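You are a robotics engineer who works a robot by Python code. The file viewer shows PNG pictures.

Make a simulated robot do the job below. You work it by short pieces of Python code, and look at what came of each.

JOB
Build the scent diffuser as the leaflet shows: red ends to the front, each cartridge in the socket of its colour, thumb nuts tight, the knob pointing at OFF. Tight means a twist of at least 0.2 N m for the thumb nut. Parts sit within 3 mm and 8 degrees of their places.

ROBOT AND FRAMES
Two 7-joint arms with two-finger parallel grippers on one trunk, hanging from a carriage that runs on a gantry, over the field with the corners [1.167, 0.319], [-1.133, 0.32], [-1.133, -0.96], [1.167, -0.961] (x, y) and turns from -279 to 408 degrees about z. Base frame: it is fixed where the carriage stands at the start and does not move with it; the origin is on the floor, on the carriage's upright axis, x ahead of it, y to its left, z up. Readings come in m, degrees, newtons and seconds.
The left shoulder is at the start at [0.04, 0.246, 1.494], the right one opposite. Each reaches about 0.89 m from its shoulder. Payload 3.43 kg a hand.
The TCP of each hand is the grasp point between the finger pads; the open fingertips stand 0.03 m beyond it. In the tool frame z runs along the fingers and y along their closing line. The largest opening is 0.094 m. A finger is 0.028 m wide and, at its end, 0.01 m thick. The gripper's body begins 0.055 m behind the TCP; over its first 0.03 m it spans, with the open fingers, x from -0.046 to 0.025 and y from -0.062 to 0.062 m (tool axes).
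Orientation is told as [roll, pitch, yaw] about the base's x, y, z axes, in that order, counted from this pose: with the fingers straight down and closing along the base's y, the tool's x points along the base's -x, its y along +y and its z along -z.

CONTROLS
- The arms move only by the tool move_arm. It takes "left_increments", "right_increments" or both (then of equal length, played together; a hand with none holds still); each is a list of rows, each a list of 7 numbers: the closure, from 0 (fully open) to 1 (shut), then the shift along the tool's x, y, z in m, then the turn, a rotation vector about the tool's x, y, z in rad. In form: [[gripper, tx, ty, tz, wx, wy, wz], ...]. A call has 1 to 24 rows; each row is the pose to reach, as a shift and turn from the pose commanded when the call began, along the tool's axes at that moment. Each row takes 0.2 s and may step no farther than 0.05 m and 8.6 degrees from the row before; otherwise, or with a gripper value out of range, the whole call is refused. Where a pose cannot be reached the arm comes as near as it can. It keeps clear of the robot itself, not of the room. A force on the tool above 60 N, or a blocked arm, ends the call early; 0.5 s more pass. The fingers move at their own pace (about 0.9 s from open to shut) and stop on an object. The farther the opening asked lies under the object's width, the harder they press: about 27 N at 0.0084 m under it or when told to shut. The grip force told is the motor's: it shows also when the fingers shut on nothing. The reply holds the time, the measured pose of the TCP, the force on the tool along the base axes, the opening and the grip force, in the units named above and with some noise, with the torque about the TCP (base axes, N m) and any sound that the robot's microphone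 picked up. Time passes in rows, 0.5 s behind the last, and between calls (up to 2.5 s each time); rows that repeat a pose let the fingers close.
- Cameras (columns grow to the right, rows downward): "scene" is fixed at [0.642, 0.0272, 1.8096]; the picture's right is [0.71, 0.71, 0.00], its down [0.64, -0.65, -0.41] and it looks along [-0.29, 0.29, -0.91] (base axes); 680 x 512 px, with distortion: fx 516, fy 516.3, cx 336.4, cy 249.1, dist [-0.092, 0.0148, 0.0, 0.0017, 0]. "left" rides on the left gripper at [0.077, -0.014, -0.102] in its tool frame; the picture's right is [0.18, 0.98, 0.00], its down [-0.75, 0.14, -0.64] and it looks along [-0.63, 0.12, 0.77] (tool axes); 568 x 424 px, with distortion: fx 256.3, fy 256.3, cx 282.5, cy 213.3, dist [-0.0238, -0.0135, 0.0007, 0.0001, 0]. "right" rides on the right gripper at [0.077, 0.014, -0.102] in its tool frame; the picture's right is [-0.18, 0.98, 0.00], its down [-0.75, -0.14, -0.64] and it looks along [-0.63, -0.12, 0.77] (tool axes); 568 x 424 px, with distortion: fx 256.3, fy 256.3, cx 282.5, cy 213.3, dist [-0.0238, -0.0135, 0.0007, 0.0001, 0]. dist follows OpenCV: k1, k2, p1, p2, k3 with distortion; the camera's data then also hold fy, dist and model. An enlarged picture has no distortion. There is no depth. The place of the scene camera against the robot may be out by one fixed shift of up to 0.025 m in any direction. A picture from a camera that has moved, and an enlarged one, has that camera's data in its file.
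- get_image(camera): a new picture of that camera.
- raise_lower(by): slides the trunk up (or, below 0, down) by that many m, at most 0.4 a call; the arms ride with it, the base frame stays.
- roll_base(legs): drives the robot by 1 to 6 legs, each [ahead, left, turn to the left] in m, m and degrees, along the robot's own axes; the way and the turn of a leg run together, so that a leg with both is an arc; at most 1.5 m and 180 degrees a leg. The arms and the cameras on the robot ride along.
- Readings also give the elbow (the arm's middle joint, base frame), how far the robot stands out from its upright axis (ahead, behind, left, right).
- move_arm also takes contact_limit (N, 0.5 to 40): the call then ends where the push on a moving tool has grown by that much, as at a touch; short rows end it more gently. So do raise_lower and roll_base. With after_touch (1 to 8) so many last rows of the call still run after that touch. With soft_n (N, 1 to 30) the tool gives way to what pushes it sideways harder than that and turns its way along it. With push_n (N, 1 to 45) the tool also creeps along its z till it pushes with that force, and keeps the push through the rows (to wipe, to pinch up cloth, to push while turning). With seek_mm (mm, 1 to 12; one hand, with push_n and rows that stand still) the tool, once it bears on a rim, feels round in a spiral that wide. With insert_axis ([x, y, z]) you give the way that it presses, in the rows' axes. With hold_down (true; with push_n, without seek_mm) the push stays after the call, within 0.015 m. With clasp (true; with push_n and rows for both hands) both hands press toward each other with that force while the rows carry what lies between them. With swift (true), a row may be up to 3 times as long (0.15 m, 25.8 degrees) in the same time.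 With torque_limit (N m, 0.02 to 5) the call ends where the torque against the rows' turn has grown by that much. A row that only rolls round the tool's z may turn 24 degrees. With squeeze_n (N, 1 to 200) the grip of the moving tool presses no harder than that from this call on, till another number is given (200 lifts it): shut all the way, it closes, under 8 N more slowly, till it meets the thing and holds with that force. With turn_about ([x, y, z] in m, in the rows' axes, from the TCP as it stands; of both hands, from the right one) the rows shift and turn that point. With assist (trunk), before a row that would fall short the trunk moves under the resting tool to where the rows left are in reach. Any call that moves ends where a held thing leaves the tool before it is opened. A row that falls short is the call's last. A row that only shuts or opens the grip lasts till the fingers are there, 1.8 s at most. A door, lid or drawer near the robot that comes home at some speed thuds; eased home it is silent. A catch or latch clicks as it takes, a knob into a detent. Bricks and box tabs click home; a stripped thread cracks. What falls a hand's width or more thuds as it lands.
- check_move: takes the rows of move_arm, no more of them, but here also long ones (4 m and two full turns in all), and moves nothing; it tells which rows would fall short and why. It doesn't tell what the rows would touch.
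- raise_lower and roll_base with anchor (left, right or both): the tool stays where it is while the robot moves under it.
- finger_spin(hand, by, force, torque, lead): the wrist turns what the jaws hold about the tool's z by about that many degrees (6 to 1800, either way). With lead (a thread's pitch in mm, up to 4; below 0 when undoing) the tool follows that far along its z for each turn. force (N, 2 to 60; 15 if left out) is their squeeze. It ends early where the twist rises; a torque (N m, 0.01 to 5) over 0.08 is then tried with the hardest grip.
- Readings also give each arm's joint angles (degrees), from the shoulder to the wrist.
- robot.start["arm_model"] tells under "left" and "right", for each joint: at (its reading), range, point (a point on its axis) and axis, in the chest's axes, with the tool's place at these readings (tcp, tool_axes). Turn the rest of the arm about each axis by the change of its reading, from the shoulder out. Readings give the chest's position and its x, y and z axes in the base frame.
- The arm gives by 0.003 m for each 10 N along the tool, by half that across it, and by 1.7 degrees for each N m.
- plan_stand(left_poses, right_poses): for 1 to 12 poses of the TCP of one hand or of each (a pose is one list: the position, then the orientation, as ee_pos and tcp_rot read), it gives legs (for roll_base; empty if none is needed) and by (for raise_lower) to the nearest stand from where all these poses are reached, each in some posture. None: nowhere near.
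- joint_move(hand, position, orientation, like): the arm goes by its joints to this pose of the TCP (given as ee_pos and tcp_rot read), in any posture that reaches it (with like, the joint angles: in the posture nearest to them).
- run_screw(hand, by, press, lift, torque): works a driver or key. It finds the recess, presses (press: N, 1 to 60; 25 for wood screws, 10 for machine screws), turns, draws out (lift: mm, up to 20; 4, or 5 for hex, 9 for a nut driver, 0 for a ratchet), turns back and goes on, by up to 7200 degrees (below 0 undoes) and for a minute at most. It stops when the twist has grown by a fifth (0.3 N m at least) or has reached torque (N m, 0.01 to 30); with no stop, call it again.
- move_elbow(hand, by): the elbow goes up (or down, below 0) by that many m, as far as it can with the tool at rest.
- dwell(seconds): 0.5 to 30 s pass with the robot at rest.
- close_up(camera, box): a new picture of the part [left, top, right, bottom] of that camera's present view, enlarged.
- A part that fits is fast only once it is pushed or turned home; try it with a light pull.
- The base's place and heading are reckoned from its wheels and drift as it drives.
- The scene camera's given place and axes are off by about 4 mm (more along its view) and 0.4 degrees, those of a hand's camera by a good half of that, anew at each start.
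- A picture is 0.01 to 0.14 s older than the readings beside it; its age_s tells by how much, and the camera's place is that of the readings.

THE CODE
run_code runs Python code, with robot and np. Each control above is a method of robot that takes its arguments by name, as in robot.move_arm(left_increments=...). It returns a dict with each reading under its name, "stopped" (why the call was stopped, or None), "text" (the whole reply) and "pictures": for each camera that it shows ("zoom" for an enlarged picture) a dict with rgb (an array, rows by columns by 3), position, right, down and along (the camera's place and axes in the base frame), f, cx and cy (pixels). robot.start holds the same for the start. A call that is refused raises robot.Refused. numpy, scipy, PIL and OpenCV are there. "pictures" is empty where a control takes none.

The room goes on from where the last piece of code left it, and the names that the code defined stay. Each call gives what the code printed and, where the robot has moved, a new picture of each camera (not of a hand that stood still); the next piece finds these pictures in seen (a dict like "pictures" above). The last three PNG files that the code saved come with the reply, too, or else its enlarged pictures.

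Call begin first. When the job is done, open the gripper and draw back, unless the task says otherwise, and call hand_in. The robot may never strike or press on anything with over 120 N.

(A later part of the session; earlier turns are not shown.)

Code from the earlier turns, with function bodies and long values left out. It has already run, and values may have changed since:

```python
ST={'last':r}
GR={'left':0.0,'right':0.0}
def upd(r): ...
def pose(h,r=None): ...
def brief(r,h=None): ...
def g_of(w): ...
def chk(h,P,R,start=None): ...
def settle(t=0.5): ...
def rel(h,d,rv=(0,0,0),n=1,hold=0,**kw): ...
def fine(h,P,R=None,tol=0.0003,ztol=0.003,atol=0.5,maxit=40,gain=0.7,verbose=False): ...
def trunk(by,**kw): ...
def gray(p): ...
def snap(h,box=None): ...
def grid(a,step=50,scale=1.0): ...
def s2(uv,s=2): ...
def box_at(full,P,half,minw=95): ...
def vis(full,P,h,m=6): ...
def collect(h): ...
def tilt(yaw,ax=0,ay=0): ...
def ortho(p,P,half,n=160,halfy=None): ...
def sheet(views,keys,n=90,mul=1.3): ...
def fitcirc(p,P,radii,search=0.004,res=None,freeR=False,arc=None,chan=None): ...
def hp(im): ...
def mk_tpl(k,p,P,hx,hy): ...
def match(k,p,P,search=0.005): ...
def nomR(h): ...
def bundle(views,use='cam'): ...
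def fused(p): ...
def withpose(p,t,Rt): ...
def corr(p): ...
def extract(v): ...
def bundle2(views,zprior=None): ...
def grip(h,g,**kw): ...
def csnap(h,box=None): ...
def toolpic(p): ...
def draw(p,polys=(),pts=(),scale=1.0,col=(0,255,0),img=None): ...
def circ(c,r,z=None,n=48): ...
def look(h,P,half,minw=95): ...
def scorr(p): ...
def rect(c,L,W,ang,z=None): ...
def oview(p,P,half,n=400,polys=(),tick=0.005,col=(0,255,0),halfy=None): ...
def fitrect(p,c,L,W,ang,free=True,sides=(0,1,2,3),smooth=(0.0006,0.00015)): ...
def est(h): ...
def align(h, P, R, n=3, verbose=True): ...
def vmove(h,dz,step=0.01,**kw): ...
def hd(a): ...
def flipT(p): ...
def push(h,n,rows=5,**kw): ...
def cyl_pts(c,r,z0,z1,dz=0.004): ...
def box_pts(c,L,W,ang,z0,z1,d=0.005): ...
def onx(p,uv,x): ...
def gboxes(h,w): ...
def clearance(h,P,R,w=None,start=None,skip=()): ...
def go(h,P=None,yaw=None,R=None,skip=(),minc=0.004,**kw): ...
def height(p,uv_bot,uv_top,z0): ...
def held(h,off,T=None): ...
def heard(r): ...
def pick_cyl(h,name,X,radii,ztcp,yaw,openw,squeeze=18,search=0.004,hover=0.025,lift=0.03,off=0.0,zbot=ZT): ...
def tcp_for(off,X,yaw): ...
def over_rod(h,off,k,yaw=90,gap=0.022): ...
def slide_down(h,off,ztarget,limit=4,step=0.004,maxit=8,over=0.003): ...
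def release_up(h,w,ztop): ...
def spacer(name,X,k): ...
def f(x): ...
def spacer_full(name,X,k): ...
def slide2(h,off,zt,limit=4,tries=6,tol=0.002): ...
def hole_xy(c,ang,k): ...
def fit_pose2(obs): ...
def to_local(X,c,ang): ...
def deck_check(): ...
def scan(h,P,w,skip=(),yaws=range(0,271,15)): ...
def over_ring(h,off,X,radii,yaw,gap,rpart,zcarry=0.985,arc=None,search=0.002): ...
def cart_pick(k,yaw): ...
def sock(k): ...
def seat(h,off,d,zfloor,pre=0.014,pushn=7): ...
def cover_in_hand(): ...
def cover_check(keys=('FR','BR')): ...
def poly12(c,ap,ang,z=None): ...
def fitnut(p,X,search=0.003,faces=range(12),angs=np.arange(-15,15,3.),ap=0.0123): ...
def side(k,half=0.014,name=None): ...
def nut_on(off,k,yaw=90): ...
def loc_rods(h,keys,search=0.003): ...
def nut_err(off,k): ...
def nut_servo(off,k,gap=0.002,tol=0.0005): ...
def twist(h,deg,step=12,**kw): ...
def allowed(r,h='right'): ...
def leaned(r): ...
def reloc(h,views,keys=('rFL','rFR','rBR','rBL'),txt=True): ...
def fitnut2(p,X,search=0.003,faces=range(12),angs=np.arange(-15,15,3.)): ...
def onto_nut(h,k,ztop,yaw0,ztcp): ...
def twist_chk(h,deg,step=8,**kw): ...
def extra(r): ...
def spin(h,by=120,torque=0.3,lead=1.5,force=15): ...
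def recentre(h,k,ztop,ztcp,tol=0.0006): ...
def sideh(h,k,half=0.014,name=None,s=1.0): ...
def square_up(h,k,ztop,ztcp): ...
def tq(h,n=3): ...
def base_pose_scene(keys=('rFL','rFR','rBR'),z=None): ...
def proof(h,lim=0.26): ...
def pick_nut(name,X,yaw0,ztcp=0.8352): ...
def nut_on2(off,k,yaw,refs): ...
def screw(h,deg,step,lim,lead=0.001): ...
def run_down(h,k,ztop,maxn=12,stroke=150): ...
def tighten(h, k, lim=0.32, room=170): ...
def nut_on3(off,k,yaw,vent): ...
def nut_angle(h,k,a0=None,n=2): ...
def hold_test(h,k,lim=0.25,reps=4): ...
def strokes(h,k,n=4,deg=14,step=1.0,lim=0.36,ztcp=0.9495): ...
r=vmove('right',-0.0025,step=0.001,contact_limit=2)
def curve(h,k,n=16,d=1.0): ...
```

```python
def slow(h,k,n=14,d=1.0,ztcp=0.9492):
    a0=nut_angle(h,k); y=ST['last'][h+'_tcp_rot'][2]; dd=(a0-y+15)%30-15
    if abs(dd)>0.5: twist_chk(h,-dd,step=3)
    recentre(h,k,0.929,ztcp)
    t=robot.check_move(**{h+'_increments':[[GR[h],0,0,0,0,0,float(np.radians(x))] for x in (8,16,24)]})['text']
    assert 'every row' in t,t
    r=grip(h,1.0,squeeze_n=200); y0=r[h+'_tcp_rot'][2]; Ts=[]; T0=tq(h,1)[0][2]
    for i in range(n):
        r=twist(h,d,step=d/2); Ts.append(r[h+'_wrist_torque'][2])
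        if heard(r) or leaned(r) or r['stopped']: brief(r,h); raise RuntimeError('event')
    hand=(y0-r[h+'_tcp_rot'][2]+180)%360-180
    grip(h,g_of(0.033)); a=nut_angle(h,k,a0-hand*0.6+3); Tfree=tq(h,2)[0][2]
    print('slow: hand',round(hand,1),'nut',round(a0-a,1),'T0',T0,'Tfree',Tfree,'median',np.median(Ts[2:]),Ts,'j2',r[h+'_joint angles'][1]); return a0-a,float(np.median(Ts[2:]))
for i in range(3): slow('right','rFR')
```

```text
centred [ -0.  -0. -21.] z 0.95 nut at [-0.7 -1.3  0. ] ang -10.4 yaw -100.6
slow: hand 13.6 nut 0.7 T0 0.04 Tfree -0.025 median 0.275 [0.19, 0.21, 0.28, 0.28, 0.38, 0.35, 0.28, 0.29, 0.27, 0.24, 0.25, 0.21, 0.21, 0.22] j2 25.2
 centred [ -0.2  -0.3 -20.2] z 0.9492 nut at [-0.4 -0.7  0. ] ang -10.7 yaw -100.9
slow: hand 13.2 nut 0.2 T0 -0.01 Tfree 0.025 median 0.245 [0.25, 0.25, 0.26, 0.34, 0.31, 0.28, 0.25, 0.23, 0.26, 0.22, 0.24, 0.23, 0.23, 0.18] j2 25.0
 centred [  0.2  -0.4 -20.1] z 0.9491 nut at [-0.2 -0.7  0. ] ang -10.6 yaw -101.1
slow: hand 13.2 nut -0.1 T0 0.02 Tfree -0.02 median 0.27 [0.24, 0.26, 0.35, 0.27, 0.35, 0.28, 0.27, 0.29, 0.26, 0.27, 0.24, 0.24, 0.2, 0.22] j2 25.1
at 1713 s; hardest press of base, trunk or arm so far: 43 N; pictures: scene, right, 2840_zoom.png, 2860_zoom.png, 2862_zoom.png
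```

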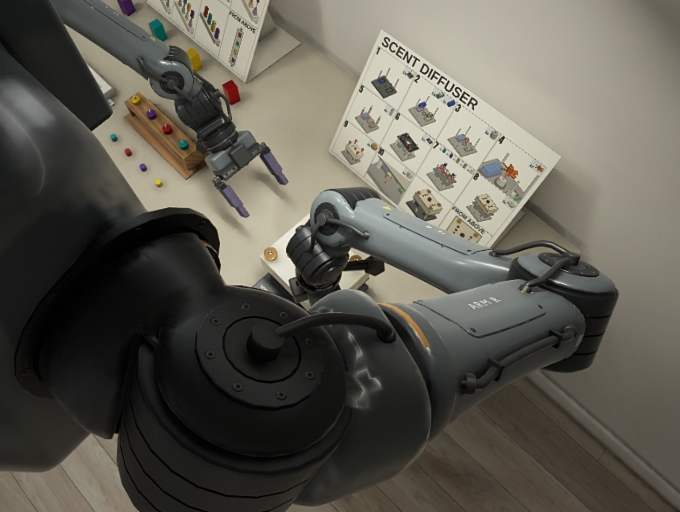

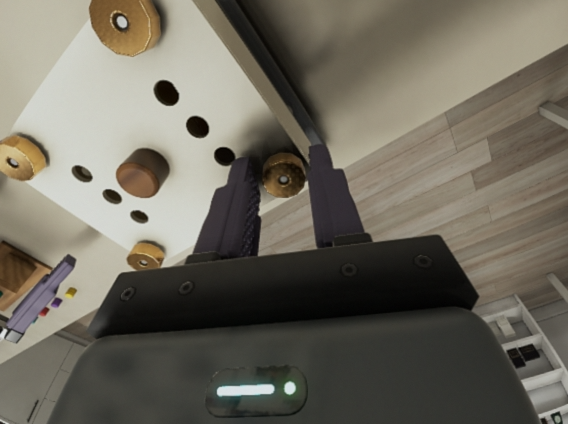

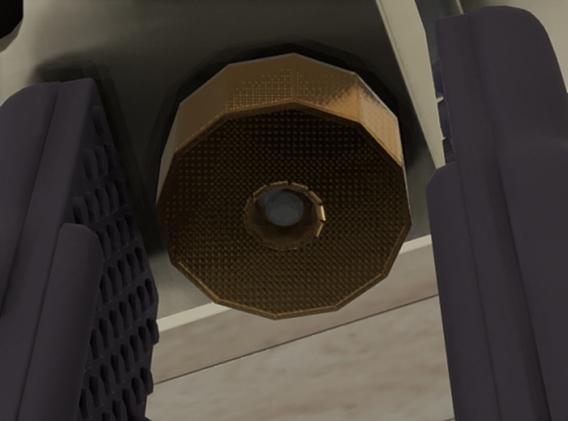

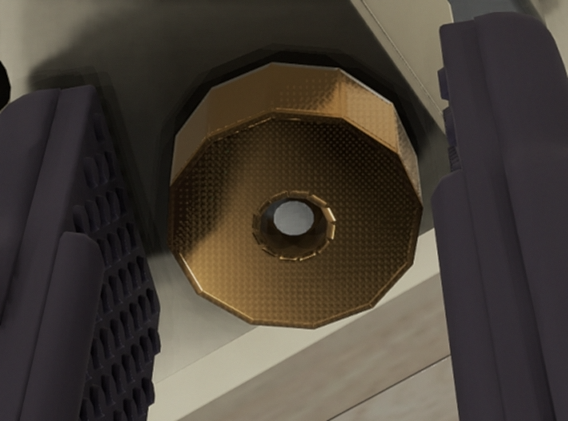

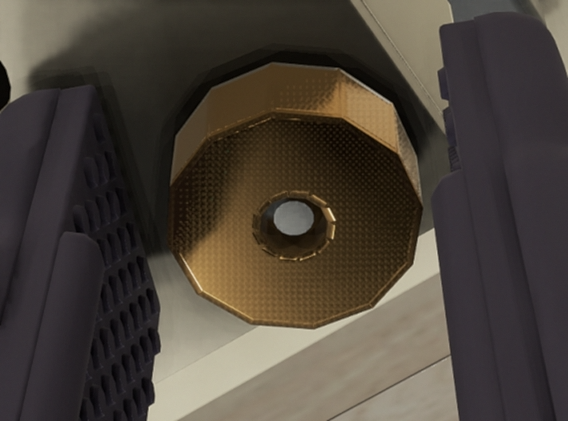

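```python
grip('right',g_of(0.037)); release_up('right',0.037,0.985)
onto_nut('right','rBR',0.929,250,0.9495)
for i in range(4):
    mv,T=slow('right','rBR',n=10)
    if mv<0.8: break
```

```text
nut [ 0.3 -1.3  0. ] 0.0124 13.0 4.46 hole [ 0.4 -1.2  0. ]
 offset [  0.2  -0.8 -19.5] z 0.9485
 offset [  0.8  -0.9 -20.9] z 0.9499
 offset [  0.   -0.5 -20.7] z 0.9497
 offset [  0.2  -0.1 -20.7] z 0.9497
right p [0.4183, 0.3095, 0.9498] rot [-0.1, -0.1, -106.9] F [0.2, -0.7, -0.3] T [0.03, -0.01, -0.02] w 0.0356 gf 0.1 q [60.8, 22.0, -109.9, 90.8, -58.6, -27.2, -4.6]
  TXT: right joints allow a turn about the tool's z of: [360.0, -190.0] | hardest press of base, trunk or arm so far: 43 N | stops so far: 1
 centred [  0.2  -0.1 -20.7] z 0.9497 nut at [ 1.  -1.3  0. ] ang 12.9 yaw -106.9
slow: hand 9.2 nut 3.0 T0 0.0 Tfree 0.0 median 0.3 [0.23, 0.21, 0.26, 0.29, 0.3, 0.3, 0.34, 0.26, 0.32, 0.35] j2 22.5
 centred [  0.7  -0.  -20.9] z 0.9499 nut at [ 1.2 -1.7  0. ] ang 9.7 yaw -110.2
slow: hand 9.6 nut 3.3 T0 -0.06 Tfree 0.0 median 0.305 [0.22, 0.21, 0.22, 0.28, 0.33, 0.31, 0.36, 0.3, 0.31, 0.28] j2 22.5
 centred [  0.2  -0.5 -20.8] z 0.9498 nut at [ 1.3 -1.7  0. ] ang 6.2 yaw -113.9
slow: hand 9.3 nut 4.1 T0 -0.09 Tfree -0.015 median 0.295 [0.18, 0.25, 0.24, 0.29, 0.32, 0.23, 0.34, 0.27, 0.3, 0.31] j2 23.2
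 centred [  0.7   0.1 -20.5] z 0.9495 nut at [ 1.1 -2.   0. ] ang 2.5 yaw -117.8
slow: hand 9.3 nut 3.5 T0 -0.08 Tfree 0.01 median 0.27 [0.21, 0.19, 0.23, 0.29, 0.26, 0.3, 0.25, 0.3, 0.28, 0.25] j2 22.8
at 1765 s; hardest press of base, trunk or arm so far: 43 N; pictures: scene, right, nut.png
```

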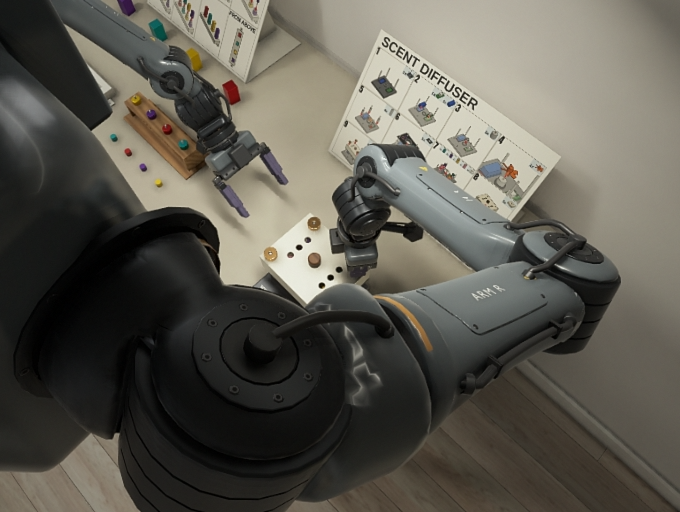

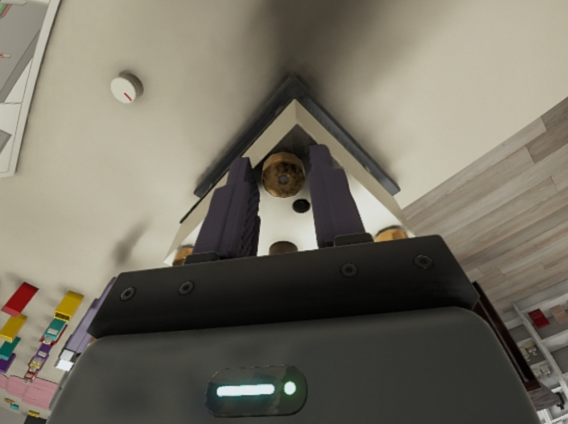

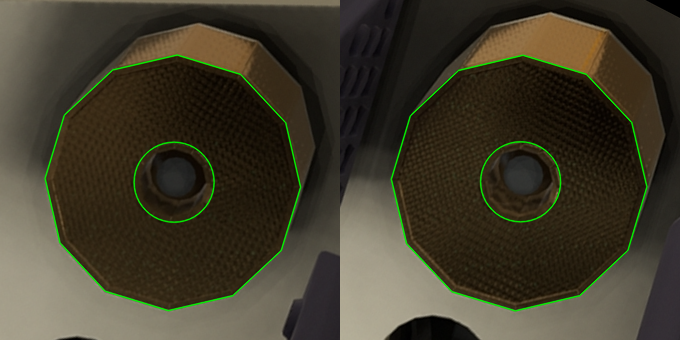

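```python
log=[]
for i in range(12):
    mv,T=slow('right','rBR',n=10); log.append((round(mv,1),T))
    if mv<0.8: break
print(log)
```

```text
centred [  0.5   0.3 -19.9] z 0.9489 nut at [ 0.5 -1.7  0. ] ang -0.9 yaw -121.1
slow: hand 9.2 nut 3.5 T0 0.01 Tfree -0.01 median 0.27 [0.19, 0.21, 0.22, 0.26, 0.33, 0.26, 0.3, 0.31, 0.27, 0.27] j2 22.8
 centred [ -0.2  -0.5 -19.8] z 0.9488 nut at [ 0.4 -1.6  0. ] ang -3.8 yaw -123.6
slow: hand 9.4 nut 0.7 T0 -0.06 Tfree -0.01 median 0.28500000000000003 [0.17, 0.25, 0.25, 0.18, 0.3, 0.33, 0.3, 0.27, 0.3, 0.2] j2 23.5
[(3.5, 0.27), (0.7, 0.28500000000000003)]
at 1788 s; hardest press of base, trunk or arm so far: 43 N; pictures: scene, right, 3050_zoom.png, 3066_zoom.png, 3068_zoom.png
```

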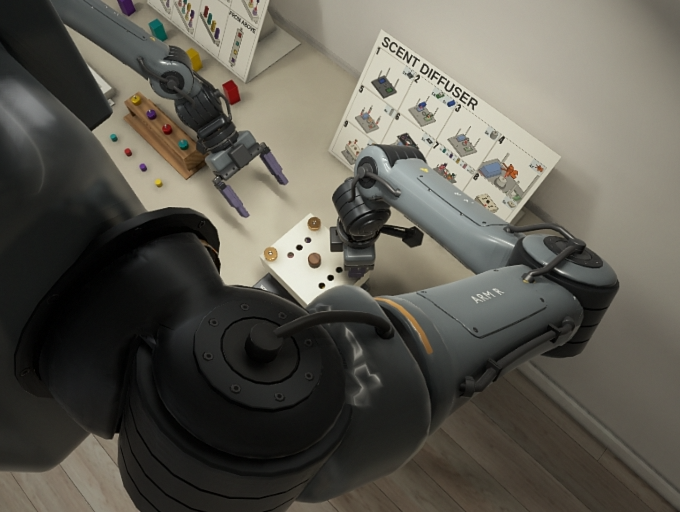

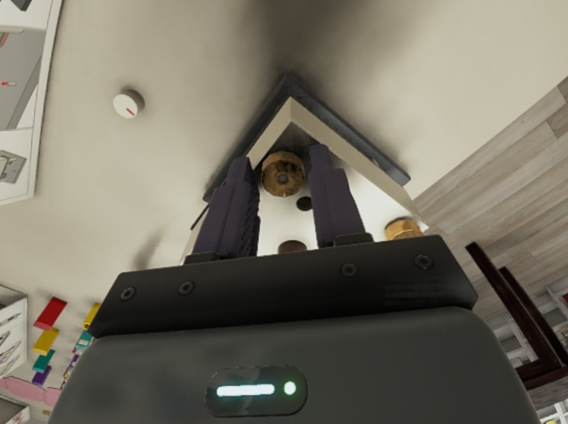

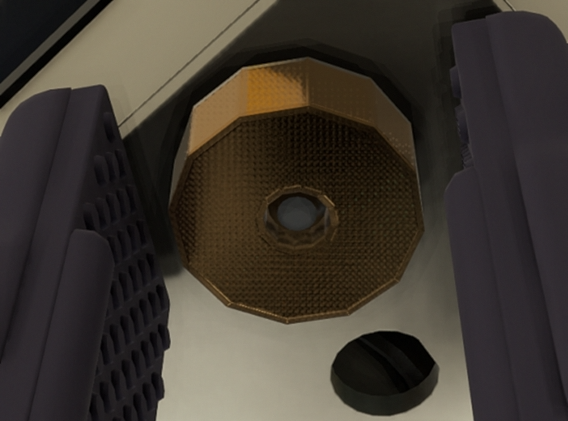

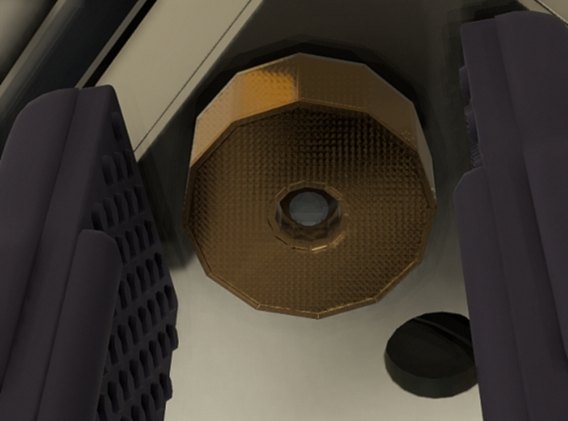

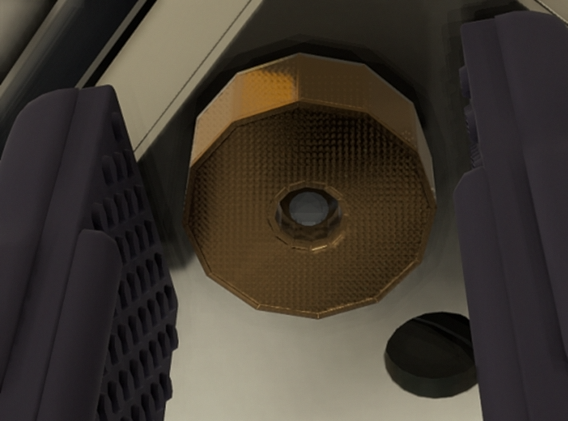

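```python
still=0
for i in range(10):
    mv,T=slow('right','rBR',n=10); log.append((round(mv,1),T))
    still=still+1 if mv<1.0 else 0
    if still>=2: break
print(log)
```

```text
centred [ -0.1   0.  -19.9] z 0.9489 nut at [ 1.4 -1.9  0. ] ang -3.3 yaw -125.2
slow: hand 9.2 nut -0.1 T0 0.03 Tfree 0.015 median 0.305 [0.27, 0.3, 0.23, 0.36, 0.35, 0.31, 0.3, 0.33, 0.24, 0.22] j2 23.1
 centred [  0.2  -0.5 -19.4] z 0.9484 nut at [ 1.  -2.5  0. ] ang -3.8 yaw -124.5
slow: hand 9.4 nut 0.1 T0 0.01 Tfree 0.005 median 0.305 [0.21, 0.23, 0.28, 0.35, 0.34, 0.33, 0.32, 0.29, 0.24, 0.26] j2 23.4
[(3.5, 0.27), (0.7, 0.28500000000000003), (-0.1, 0.305), (0.1, 0.305)]
at 1810 s; hardest press of base, trunk or arm so far: 43 N; pictures: scene, 3107_zoom.png, 3123_zoom.png, 3125_zoom.png
```

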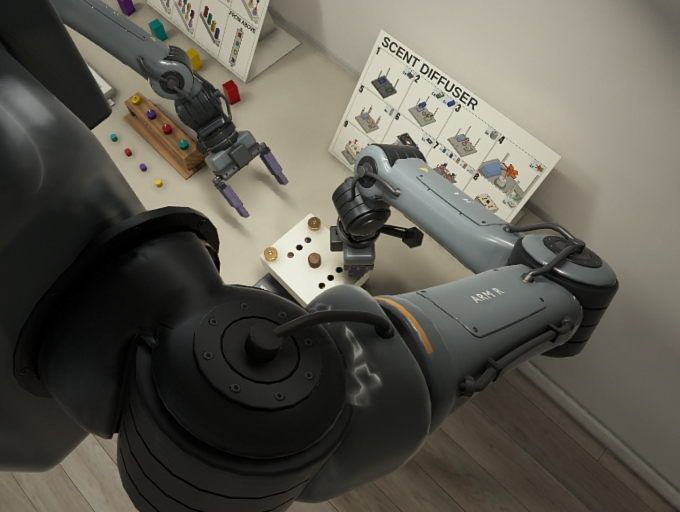

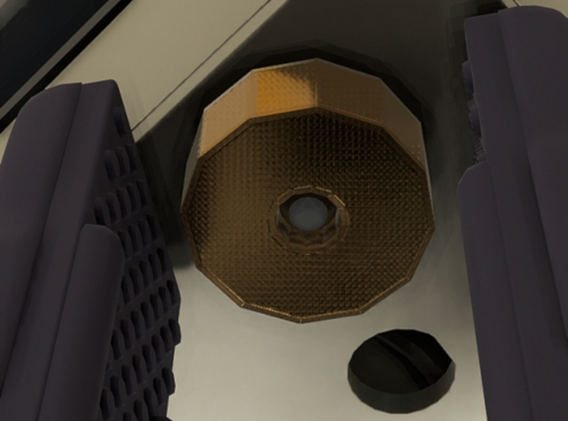

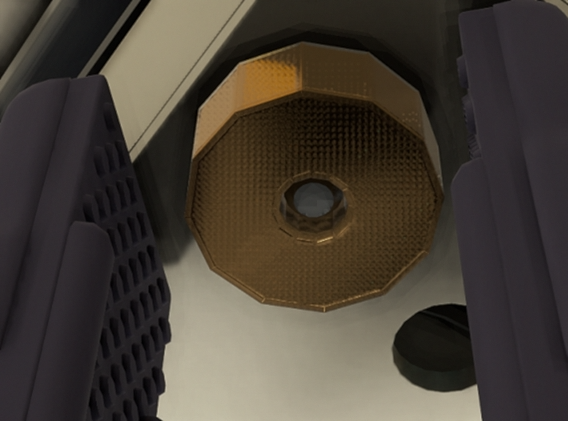

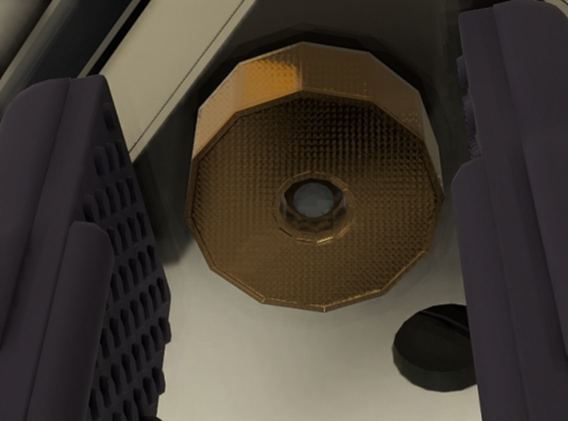

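```python
grip('right',g_of(0.037)); release_up('right',0.037,0.99)
r=go('right',[0.58,0.26,1.0],yaw=250,quiet=True); brief(r,'right')
r=go('left',[0.18,0.27,0.98],yaw=0,quiet=True); brief(r,'left')
onto_nut('left','rBL',0.929,0,0.9495)
```

```text
right p [0.5779, 0.2598, 1.0023] rot [-0.2, -0.1, -110.1] F [1.0, -0.1, -0.1] T [0.01, -0.03, 0.0] w 0.0374 gf 0.0 q [62.8, 53.4, -109.9, 115.3, -56.3, -31.5, -12.4]
  TXT: right joints allow a turn about the tool's z of: [190.0, -170.0] | hardest press of base, trunk or arm so far: 43 N | stops so far: 1
left p [0.1798, 0.2703, 0.9793] rot [0.2, -0.3, -0.2] F [-0.8, 0.5, 0.2] T [-0.01, 0.0, 0.01] w 0.0934 gf 0.1 q [62.7, 33.1, -110.1, 104.7, -60.1, -30.7, 64.7]
  TXT: left joints allow a turn about the tool's z of: [250.0, -120.0] | hardest press of base, trunk or arm so far: 43 N | stops so far: 1
nut [2.6 0.3 0. ] 0.0123 0.1 5.88 hole [2.7 0.1 0. ]
 offset [  1.4   0.1 -19.9] z 0.9489
 offset [  0.9   0.5 -19.9] z 0.9489
 offset [  0.1   0.2 -20.5] z 0.9495
left p [0.3089, 0.3106, 0.95] rot [-0.1, 0.3, 0.4] F [0.4, -0.6, -0.8] T [0.03, 0.02, 0.03] w 0.036 gf 0.0 q [59.7, 9.3, -107.8, 81.0, -62.7, -26.0, 67.9]
  TXT: left joints allow a turn about the tool's z of: [260.0, -290.0] | hardest press of base, trunk or arm so far: 43 N | stops so far: 1
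at 1824 s; hardest press of base, trunk or arm so far: 43 N; pictures: scene, right, left, nut.png
```

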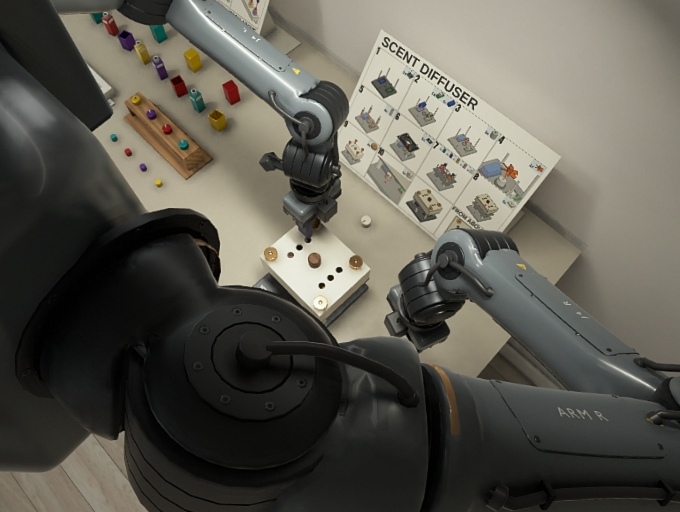

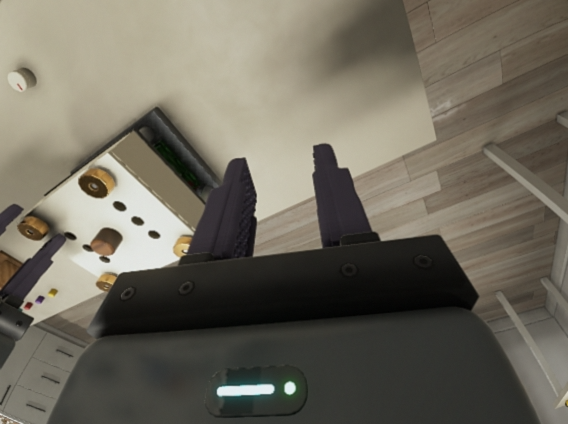

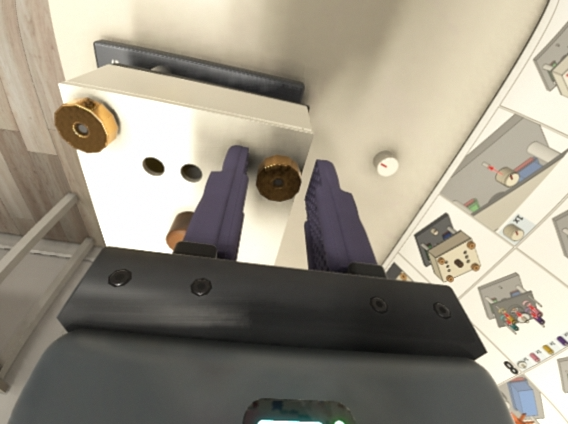

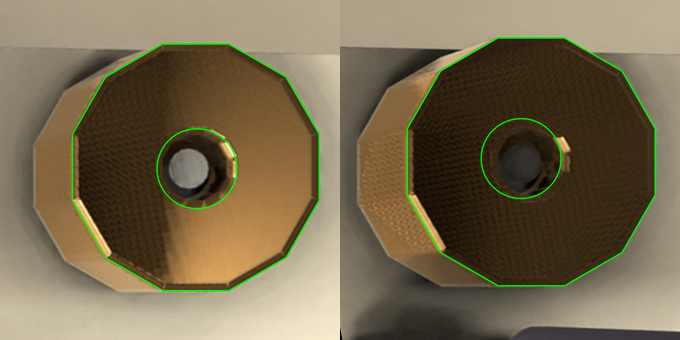

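```python
def firm(h,k,nmax=14):
    log=[];still=0
    for i in range(nmax):
        mv,T=slow(h,k,n=10); log.append((round(mv,1),round(T,2)))
        still=still+1 if mv<1.0 else 0
        if still>=2: break
    print(k,log,'stands' if still>=2 else 'STILL MOVING'); return still>=2
firm('left','rBL')
```

```text
centred [  0.1   0.1 -20.5] z 0.9495 nut at [1.6 0.9 0. ] ang 0.3 yaw 0.4
slow: hand 9.7 nut 6.7 T0 0.0 Tfree 0.015 median 0.22999999999999998 [0.2, 0.15, 0.15, 0.26, 0.25, 0.22, 0.26, 0.24, 0.22, 0.08] j2 8.7
 centred [  0.6  -0.6 -20.2] z 0.9492 nut at [ 2.3 -0.7  0. ] ang -6.4 yaw -6.4
slow: hand 9.4 nut 6.7 T0 0.0 Tfree 0.01 median 0.235 [0.12, 0.17, 0.22, 0.25, 0.26, 0.21, 0.17, 0.21, 0.31, 0.26] j2 8.1
 centred [ -0.1   0.4 -21.1] z 0.9501 nut at [ 2.  -0.5  0. ] ang -11.5 yaw -12.2
slow: hand 9.5 nut 7.3 T0 0.04 Tfree -0.01 median 0.255 [0.16, 0.21, 0.26, 0.16, 0.24, 0.25, 0.23, 0.26, 0.3, 0.31] j2 8.0
 centred [ -0.5   0.1 -20.4] z 0.9494 nut at [ 1.3 -0.3  0. ] ang 10.9 yaw -19.6
slow: hand 9.5 nut 5.7 T0 0.04 Tfree 0.015 median 0.28500000000000003 [0.22, 0.21, 0.14, 0.2, 0.27, 0.27, 0.3, 0.3, 0.31, 0.3] j2 7.6
 centred [  0.5   0.3 -20.6] z 0.9496 nut at [ 1.7 -0.3  0. ] ang 4.6 yaw -25.4
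slow: hand 9.3 nut 1.6 T0 -0.01 Tfree -0.015 median 0.29 [0.13, 0.16, 0.25, 0.28, 0.29, 0.32, 0.33, 0.31, 0.27, 0.29] j2 7.1
 centred [  0.5  -1.  -20.7] z 0.9497 nut at [ 2.2 -0.3  0. ] ang 2.6 yaw -27.3
slow: hand 9.5 nut -0.1 T0 0.04 Tfree -0.01 median 0.295 [0.23, 0.28, 0.3, 0.35, 0.32, 0.29, 0.29, 0.32, 0.25, 0.22] j2 7.0
 centred [ -0.4  -0.2 -19.9] z 0.9489 nut at [1.2 0.5 0. ] ang 3.6 yaw -27.4
slow: hand 9.5 nut -0.2 T0 -0.01 Tfree 0.0 median 0.28 [0.24, 0.24, 0.29, 0.34, 0.32, 0.26, 0.27, 0.3, 0.26, 0.23] j2 6.8
rBL [(6.7, 0.23), (6.7, 0.23), (7.3, 0.26), (5.7, 0.29), (1.6, 0.29), (-0.1, 0.29), (-0.2, 0.28)] stands
at 1906 s; hardest press of base, trunk or arm so far: 43 N; pictures: scene, left, 3355_zoom.png, 3371_zoom.png, 3373_zoom.png
```

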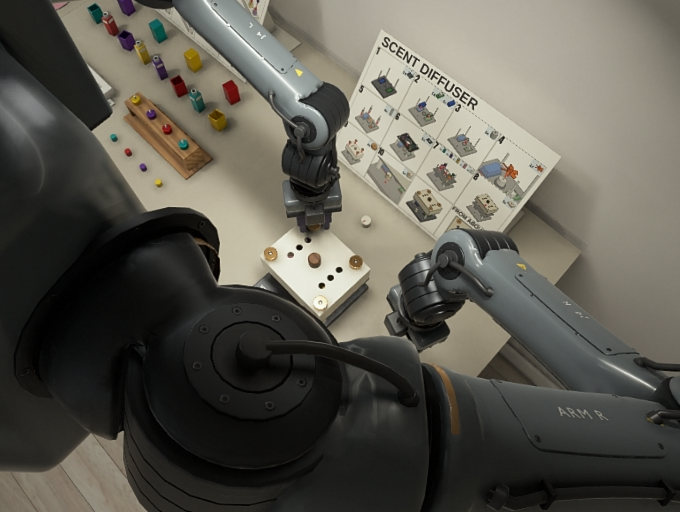

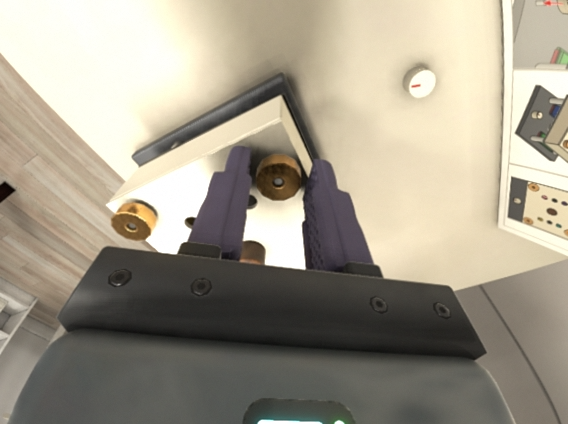

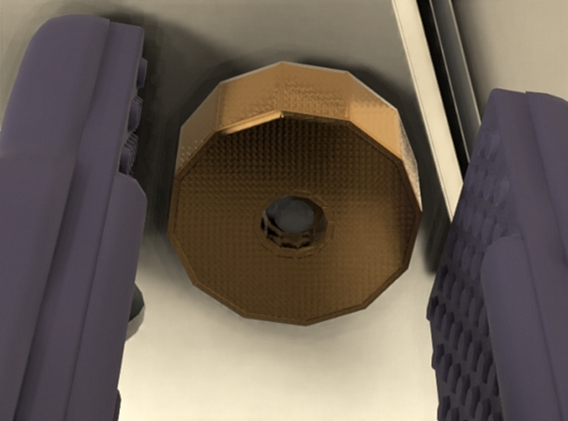

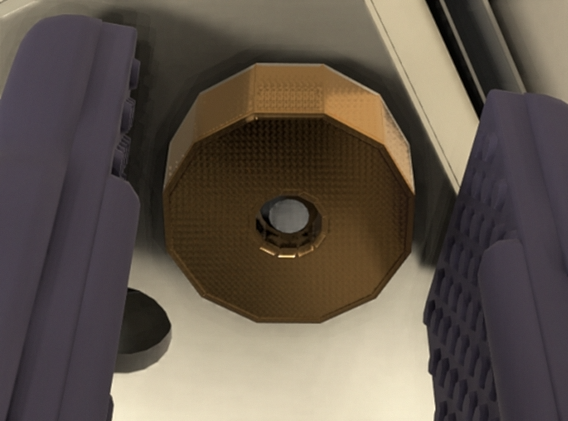

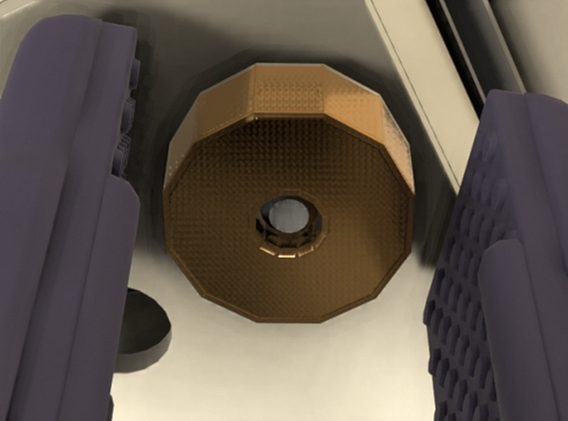

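```python
grip('left',g_of(0.037)); release_up('left',0.037,0.985)
twist_chk('left',-40)
onto_nut('left','rFL',0.929,15,0.9495)
firm('left','rFL')
```

```text
nut [0.4 0.8 0. ] 0.0124 12.3 6.06 hole [0.3 0.7 0. ]
 offset [  1.4  -0.7 -20. ] z 0.949
 offset [  0.2  -0.3 -20.9] z 0.9499
left p [0.2975, 0.2108, 0.95] rot [-0.2, -0.2, 12.5] F [-1.2, -0.1, 0.7] T [0.01, 0.0, 0.02] w 0.0365 gf 0.0 q [54.5, 14.2, -109.9, 96.8, -64.4, -37.2, 90.0]
  TXT: left joints allow a turn about the tool's z of: [280.0, -100.0] | hardest press of base, trunk or arm so far: 43 N | stops so far: 1
 centred [  0.2  -0.3 -20.9] z 0.9499 nut at [1.3 0.6 0. ] ang 12.7 yaw 12.5
slow: hand 9.4 nut 5.2 T0 0.01 Tfree -0.015 median 0.29000000000000004 [0.18, 0.19, 0.27, 0.16, 0.28, 0.27, 0.3, 0.33, 0.34, 0.33] j2 13.3
 centred [  0.3   0.  -20. ] z 0.949 nut at [0.3 0.4 0. ] ang 7.6 yaw 7.2
slow: hand 9.3 nut 5.7 T0 0.01 Tfree -0.005 median 0.305 [0.19, 0.24, 0.18, 0.3, 0.26, 0.31, 0.17, 0.32, 0.34, 0.33] j2 12.8
 centred [ -0.3  -0.6 -20. ] z 0.949 nut at [-0.3  0.2  0. ] ang 1.6 yaw 1.8
slow: hand 9.0 nut 4.8 T0 -0.01 Tfree 0.005 median 0.28500000000000003 [0.23, 0.26, 0.29, 0.28, 0.27, 0.19, 0.34, 0.26, 0.34, 0.35] j2 12.4
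 centred [ -0.4   0.3 -19.4] z 0.9484 nut at [-0.7  0.7  0. ] ang -2.4 yaw -3.1
slow: hand 9.4 nut 5.0 T0 0.0 Tfree 0.005 median 0.295 [0.21, 0.2, 0.25, 0.27, 0.3, 0.29, 0.3, 0.29, 0.34, 0.34] j2 11.7
 centred [ -0.1  -0.4 -20.7] z 0.9497 nut at [0.4 0.3 0. ] ang -7.2 yaw -8.8
slow: hand 9.1 nut 4.5 T0 -0.05 Tfree -0.01 median 0.31 [0.17, 0.23, 0.27, 0.3, 0.21, 0.35, 0.29, 0.38, 0.32, 0.34] j2 11.4
 centred [ -0.4  -0.4 -19.7] z 0.9487 nut at [0.7 0.7 0. ] ang -13.5 yaw -13.3
slow: hand 9.2 nut 5.6 T0 0.03 Tfree 0.005 median 0.305 [0.16, 0.21, 0.2, 0.29, 0.23, 0.33, 0.33, 0.33, 0.32, 0.19] j2 10.9
 centred [ -0.3  -0.2 -20.1] z 0.9491 nut at [ 0.2 -0.5  0. ] ang 12.7 yaw -17.9
slow: hand 9.2 nut 5.7 T0 0.03 Tfree 0.0 median 0.28500000000000003 [0.17, 0.23, 0.28, 0.29, 0.28, 0.2, 0.22, 0.36, 0.33, 0.32] j2 10.3
 centred [ -0.3   0.1 -20.3] z 0.9493 nut at [-0.5  0.   0. ] ang 6.6 yaw -22.4
slow: hand 9.1 nut 5.1 T0 -0.02 Tfree -0.005 median 0.335 [0.16, 0.18, 0.2, 0.24, 0.3, 0.34, 0.36, 0.33, 0.35, 0.35] j2 10.3
 centred [ -0.7   0.4 -20.9] z 0.9499 nut at [0.5 0.2 0. ] ang 3.1 yaw -27.8
slow: hand 9.4 nut 3.9 T0 0.01 Tfree -0.02 median 0.295 [0.25, 0.2, 0.29, 0.3, 0.31, 0.31, 0.27, 0.35, 0.26, 0.27] j2 9.7
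 centred [  0.7  -0.2 -21.3] z 0.9503 nut at [0.6 0.6 0. ] ang -1.1 yaw -31.6
slow: hand 9.5 nut 3.9 T0 0.0 Tfree 0.01 median 0.28 [0.21, 0.26, 0.27, 0.25, 0.29, 0.25, 0.31, 0.34, 0.16, 0.29] j2 9.3
 centred [ -0.   -0.3 -20.5] z 0.9495 nut at [-1.   0.1  0. ] ang -5.4 yaw -36.1
slow: hand 9.5 nut 3.8 T0 0.02 Tfree 0.015 median 0.31 [0.24, 0.24, 0.24, 0.31, 0.31, 0.33, 0.35, 0.26, 0.3, 0.32] j2 9.2
 centred [ -0.3  -0.  -20.2] z 0.9492 nut at [0.4 1.1 0. ] ang -8.0 yaw -39.2
slow: hand 9.4 nut 3.5 T0 0.0 Tfree -0.005 median 0.315 [0.23, 0.25, 0.26, 0.31, 0.28, 0.33, 0.37, 0.33, 0.32, 0.24] j2 8.8
 centred [ -0.2   0.1 -20.1] z 0.9491 nut at [-0.6  0.6  0. ] ang -12.6 yaw -43.4
slow: hand 9.2 nut 3.9 T0 0.05 Tfree -0.01 median 0.31 [0.24, 0.24, 0.26, 0.27, 0.19, 0.32, 0.35, 0.37, 0.3, 0.33] j2 8.3
 centred [ -0.6  -0.2 -19.6] z 0.9486 nut at [0.  0.9 0. ] ang 13.4 yaw -47.1
slow: hand 9.4 nut 3.8 T0 -0.03 Tfree -0.015 median 0.305 [0.19, 0.25, 0.24, 0.25, 0.27, 0.33, 0.31, 0.35, 0.33, 0.3] j2 7.6
rFL [(5.2, 0.29), (5.7, 0.3), (4.8, 0.29), (5.0, 0.29), (4.5, 0.31), (5.6, 0.3), (5.7, 0.29), (5.1, 0.34), (3.9, 0.29), (3.9, 0.28), (3.8, 0.31), (3.5, 0.32), (3.9, 0.31), (3.8, 0.3)] STILL MOVING
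at 2069 s; hardest press of base, trunk or arm so far: 43 N; pictures: scene, left, nut.png
```

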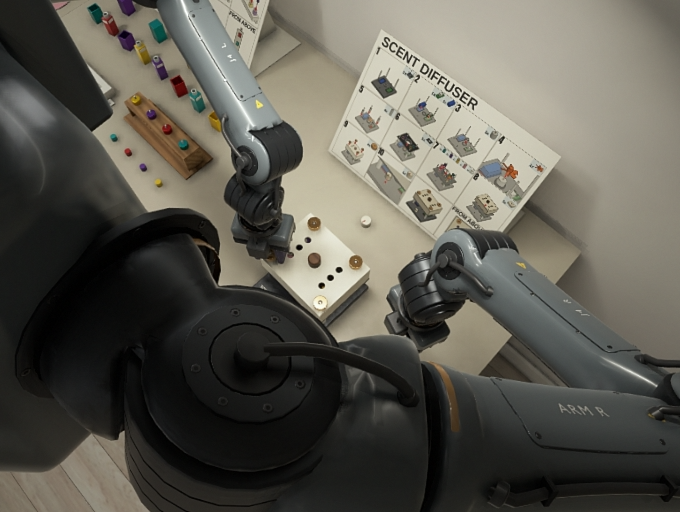

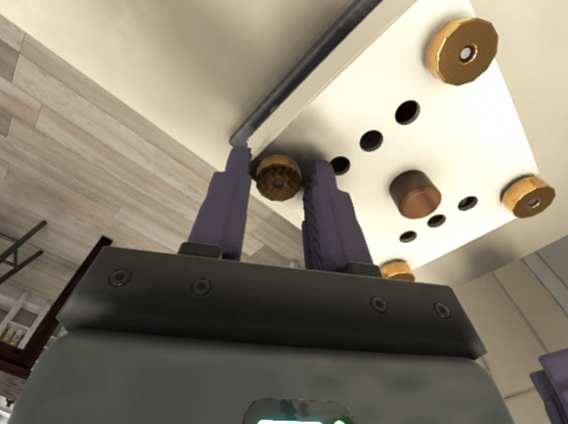

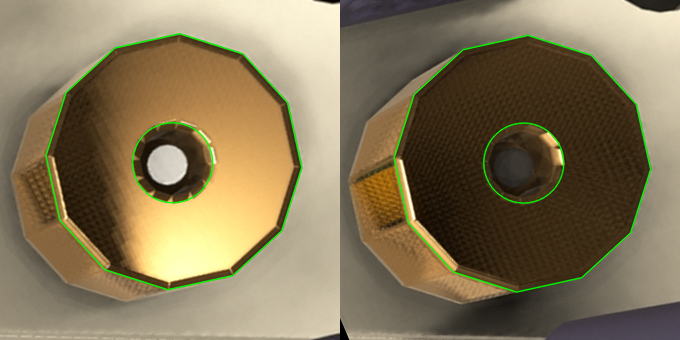

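```python
grip('left',g_of(0.037)); twist_chk('left',-60,step=6); brief(ST['last'],'left')
firm('left','rFL',10)
```

```text
left p [0.2957, 0.2097, 0.9482] rot [-0.1, 0.0, 2.7] F [-0.9, -0.3, -0.5] T [0.02, -0.03, 0.02] w 0.037 gf 0.1 q [55.8, 13.6, -111.7, 97.1, -63.5, -36.5, 81.4]
  TXT: left joints allow a turn about the tool's z of: [270.0, -110.0] | hardest press of base, trunk or arm so far: 43 N | stops so far: 1
 centred [  0.4  -0.1 -20.4] z 0.9494 nut at [0.1 0.6 0. ] ang 8.8 yaw 9.8
slow: hand 9.4 nut 4.3 T0 0.04 Tfree -0.03 median 0.31 [0.23, 0.21, 0.26, 0.25, 0.26, 0.32, 0.3, 0.35, 0.35, 0.35] j2 13.1
 centred [ -0.    0.4 -20.5] z 0.9495 nut at [0.6 0.3 0. ] ang 5.1 yaw 5.1
slow: hand 9.3 nut 3.5 T0 0.0 Tfree 0.0 median 0.3 [0.16, 0.23, 0.29, 0.31, 0.32, 0.31, 0.3, 0.3, 0.17, 0.27] j2 13.1
 centred [  0.4  -0.  -20.4] z 0.9494 nut at [ 1.4 -0.4  0. ] ang 2.0 yaw 1.6
slow: hand 9.2 nut 3.8 T0 -0.02 Tfree 0.0 median 0.31 [0.2, 0.21, 0.27, 0.23, 0.33, 0.32, 0.37, 0.35, 0.28, 0.3] j2 12.6
 centred [  0.6   0.4 -20.8] z 0.9498 nut at [0.3 0.6 0. ] ang -1.7 yaw -2.0
slow: hand 9.2 nut 2.7 T0 0.02 Tfree 0.005 median 0.315 [0.25, 0.3, 0.25, 0.28, 0.33, 0.34, 0.35, 0.32, 0.31, 0.31] j2 12.3
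 centred [  0.    0.4 -20.7] z 0.9497 nut at [-0.8  0.3  0. ] ang -4.4 yaw -5.0
slow: hand 9.3 nut 2.9 T0 0.01 Tfree 0.0 median 0.28 [0.22, 0.22, 0.29, 0.29, 0.24, 0.25, 0.33, 0.34, 0.27, 0.23] j2 12.2
 centred [  0.7   0.4 -20.9] z 0.9499 nut at [-0.6  0.9  0. ] ang -6.2 yaw -8.3
slow: hand 9.0 nut 2.6 T0 -0.01 Tfree 0.03 median 0.3 [0.17, 0.29, 0.3, 0.28, 0.35, 0.36, 0.28, 0.32, 0.3, 0.26] j2 11.9
 centred [  0.4   0.3 -20.5] z 0.9495 nut at [-1.3  0.1  0. ] ang -9.3 yaw -10.3
slow: hand 9.4 nut 2.5 T0 0.05 Tfree -0.025 median 0.315 [0.22, 0.22, 0.23, 0.25, 0.33, 0.33, 0.34, 0.26, 0.31, 0.32] j2 11.7
 centred [  0.    0.5 -20.9] z 0.9499 nut at [0.6 0.6 0. ] ang -11.6 yaw -12.2
slow: hand 9.8 nut 0.2 T0 0.05 Tfree -0.005 median 0.295 [0.21, 0.22, 0.27, 0.3, 0.33, 0.34, 0.32, 0.26, 0.29, 0.27] j2 12.1
 centred [  0.1  -0.3 -20.6] z 0.9496 nut at [0.7 0.3 0. ] ang -12.6 yaw -12.6
slow: hand 9.3 nut 0.4 T0 -0.02 Tfree 0.01 median 0.305 [0.15, 0.25, 0.27, 0.34, 0.26, 0.34, 0.32, 0.31, 0.3, 0.23] j2 11.6
rFL [(4.3, 0.31), (3.5, 0.3), (3.8, 0.31), (2.7, 0.32), (2.9, 0.28), (2.6, 0.3), (2.5, 0.32), (0.2, 0.29), (0.4, 0.3)] stands
at 2171 s; hardest press of base, trunk or arm so far: 43 N; pictures: scene, left, 4060_zoom.png, 4076_zoom.png, 4078_zoom.png
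```

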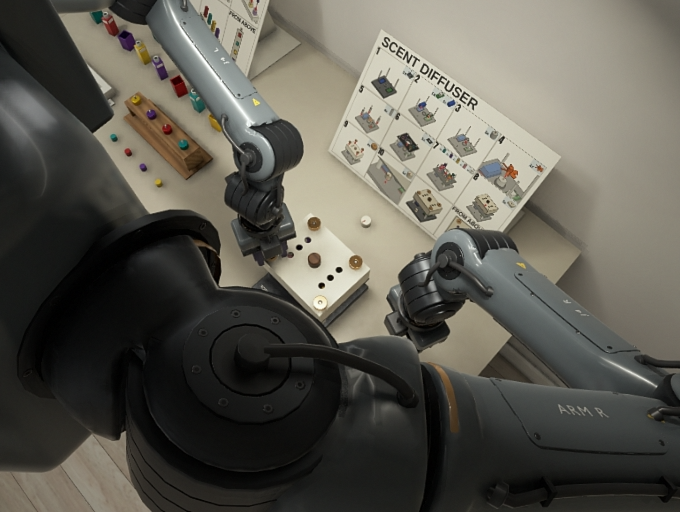

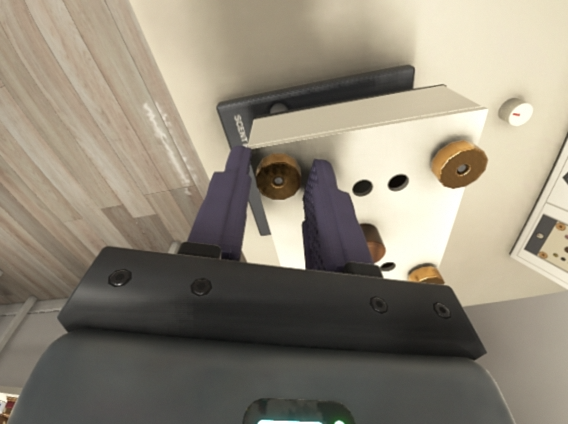

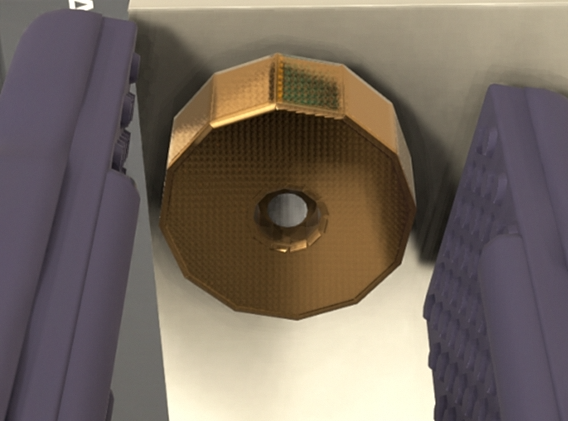

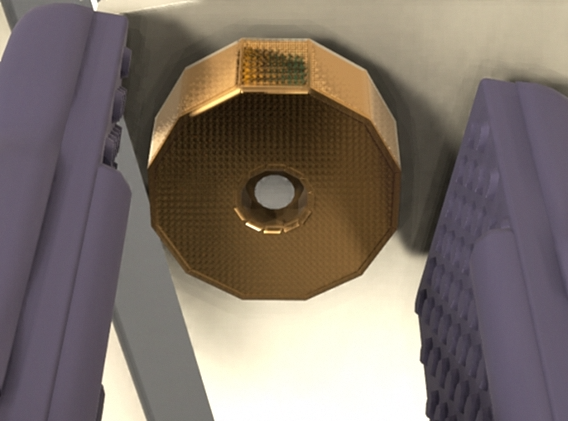

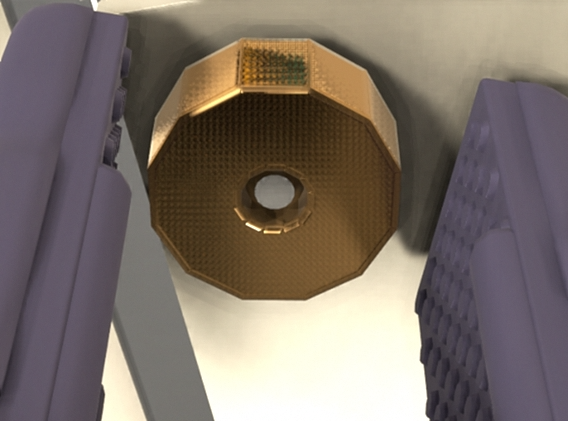

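```python
grip('left',g_of(0.037)); release_up('left',0.037,0.985)
onto_nut('left','rBL',0.929,5,0.9495)
firm('left','rBL',6)
grip('left',g_of(0.037)); release_up('left',0.037,0.99)
r=go('left',[0.16,0.27,1.0],yaw=0,quiet=True)
for k in ('rBR','rFR'):
    onto_nut('right',k,0.929,255,0.9495)
    firm('right',k,6)
    grip('right',g_of(0.037)); release_up('right',0.037,0.99)
brief(ST['last'])
```

```text
nut [2.3 0.5 0. ] 0.0124 3.0 6.0 hole [2.4 0.3 0. ]
 offset [  0.5  -0.8 -19.1] z 0.9481
 offset [  1.   -0.4 -21.5] z 0.9505
 offset [ -0.9   0.2 -19.6] z 0.9486
 offset [ -0.4   0.2 -20.2] z 0.9492
left p [0.309, 0.3096, 0.9492] rot [-0.3, 0.2, 2.8] F [0.0, 0.9, 1.0] T [-0.02, 0.02, -0.01] w 0.0365 gf 0.1 q [60.6, 9.1, -108.9, 81.3, -62.3, -25.0, 71.2]
  TXT: left joints allow a turn about the tool's z of: [270.0, -280.0] | hardest press of base, trunk or arm so far: 43 N | stops so far: 1
 centred [ -0.4   0.1 -20.2] z 0.9492 nut at [ 1.5 -0.1  0. ] ang 2.8 yaw 2.8
slow: hand 9.2 nut 0.2 T0 -0.02 Tfree 0.005 median 0.27 [0.21, 0.22, 0.27, 0.33, 0.3, 0.34, 0.27, 0.25, 0.24, 0.23] j2 8.4
 centred [  0.5   0.2 -20.8] z 0.9498 nut at [ 1.8 -0.   0. ] ang 3.3 yaw 2.8
slow: hand 9.2 nut 0.4 T0 0.02 Tfree -0.005 median 0.305 [0.26, 0.17, 0.24, 0.32, 0.35, 0.33, 0.29, 0.35, 0.26, 0.23] j2 8.7
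rBL [(0.2, 0.27), (0.4, 0.3)] stands
nut [ 1.3 -1.6  0. ] 0.0124 -4.5 4.56 hole [ 1.4 -1.5  0. ]
 offset [ -0.5   0.2 -22.1] z 0.9511
 offset [  0.3  -0.2 -21.2] z 0.9502
right p [0.419, 0.3089, 0.9504] rot [0.1, 0.1, -94.8] F [-0.1, -1.2, -0.3] T [-0.01, 0.01, 0.01] w 0.0368 gf 0.0 q [61.2, 22.0, -110.2, 91.4, -58.8, -27.3, -16.1]
  TXT: right joints allow a turn about the tool's z of: [220.0, -170.0] | hardest press of base, trunk or arm so far: 43 N | stops so far: 1
 centred [ -0.1   0.5 -21.1] z 0.9501 nut at [ 1.3 -2.2  0. ] ang -4.0 yaw -93.7
slow: hand 9.3 nut 0.7 T0 0.01 Tfree -0.01 median 0.25 [0.21, 0.2, 0.25, 0.3, 0.24, 0.34, 0.25, 0.28, 0.23, 0.23] j2 22.4
 centred [  0.6   0.  -20.1] z 0.9491 nut at [ 1.4 -1.   0. ] ang -4.8 yaw -94.9
slow: hand 9.3 nut -0.6 T0 0.09 Tfree 0.015 median 0.28 [0.15, 0.28, 0.29, 0.3, 0.3, 0.28, 0.25, 0.28, 0.26, 0.22] j2 22.3
rBR [(0.7, 0.25), (-0.6, 0.28)] stands
nut [-0.6 -2.2  0. ] 0.0124 -11.2 5.0 hole [-0.4 -2.   0. ]
 offset [ -0.3   1.9 -20.7] z 0.9497
 offset [ -0.8   0.2 -20.4] z 0.9494
 offset [  0.    0.1 -21. ] z 0.95
right p [0.4279, 0.2088, 0.9499] rot [0.0, -0.1, -101.1] F [-1.3, 0.3, -0.8] T [-0.01, -0.02, -0.03] w 0.0364 gf 0.0 q [55.9, 25.2, -112.8, 105.2, -60.0, -39.0, -0.6]
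  TXT: right joints allow a turn about the tool's z of: [200.0, -190.0] | hardest press of base, trunk or arm so far: 43 N | stops so far: 1
 centred [  0.    0.2 -21. ] z 0.95 nut at [ 0.2 -1.5  0. ] ang -11.0 yaw -101.1
slow: hand 9.8 nut 0.5 T0 -0.02 Tfree -0.035 median 0.27 [0.23, 0.24, 0.27, 0.33, 0.32, 0.27, 0.33, 0.24, 0.2, 0.25] j2 25.7
 centred [  0.2   0.5 -19.2] z 0.9482 nut at [-0.9 -2.4  0. ] ang -11.2 yaw -101.2
slow: hand 9.3 nut -0.2 T0 0.02 Tfree 0.01 median 0.28500000000000003 [0.2, 0.26, 0.3, 0.35, 0.29, 0.26, 0.27, 0.28, 0.3, 0.26] j2 25.7
rFR [(0.5, 0.27), (-0.2, 0.29)] stands
left p [0.1609, 0.2699, 1.002] rot [-0.1, -0.2, 0.0] F [0.3, -0.6, -0.2] T [0.01, 0.01, 0.01] w 0.0375 gf 0.2 q [66.7, 36.4, -111.8, 109.0, -60.8, -28.6, 65.9]
right p [0.429, 0.2059, 0.9902] rot [0.1, 0.2, -111.4] F [-0.5, 0.1, -0.7] T [0.0, -0.03, 0.02] w 0.0375 gf 0.0 q [57.0, 26.5, -108.4, 111.5, -68.8, -39.6, 16.4]
  TXT: right joints allow a turn about the tool's z of: [160.0, -200.0] | hardest press of base, trunk or arm so far: 43 N | stops so far: 1
at 2275 s; hardest press of base, trunk or arm so far: 43 N; pictures: scene, right, left, nut.png
```

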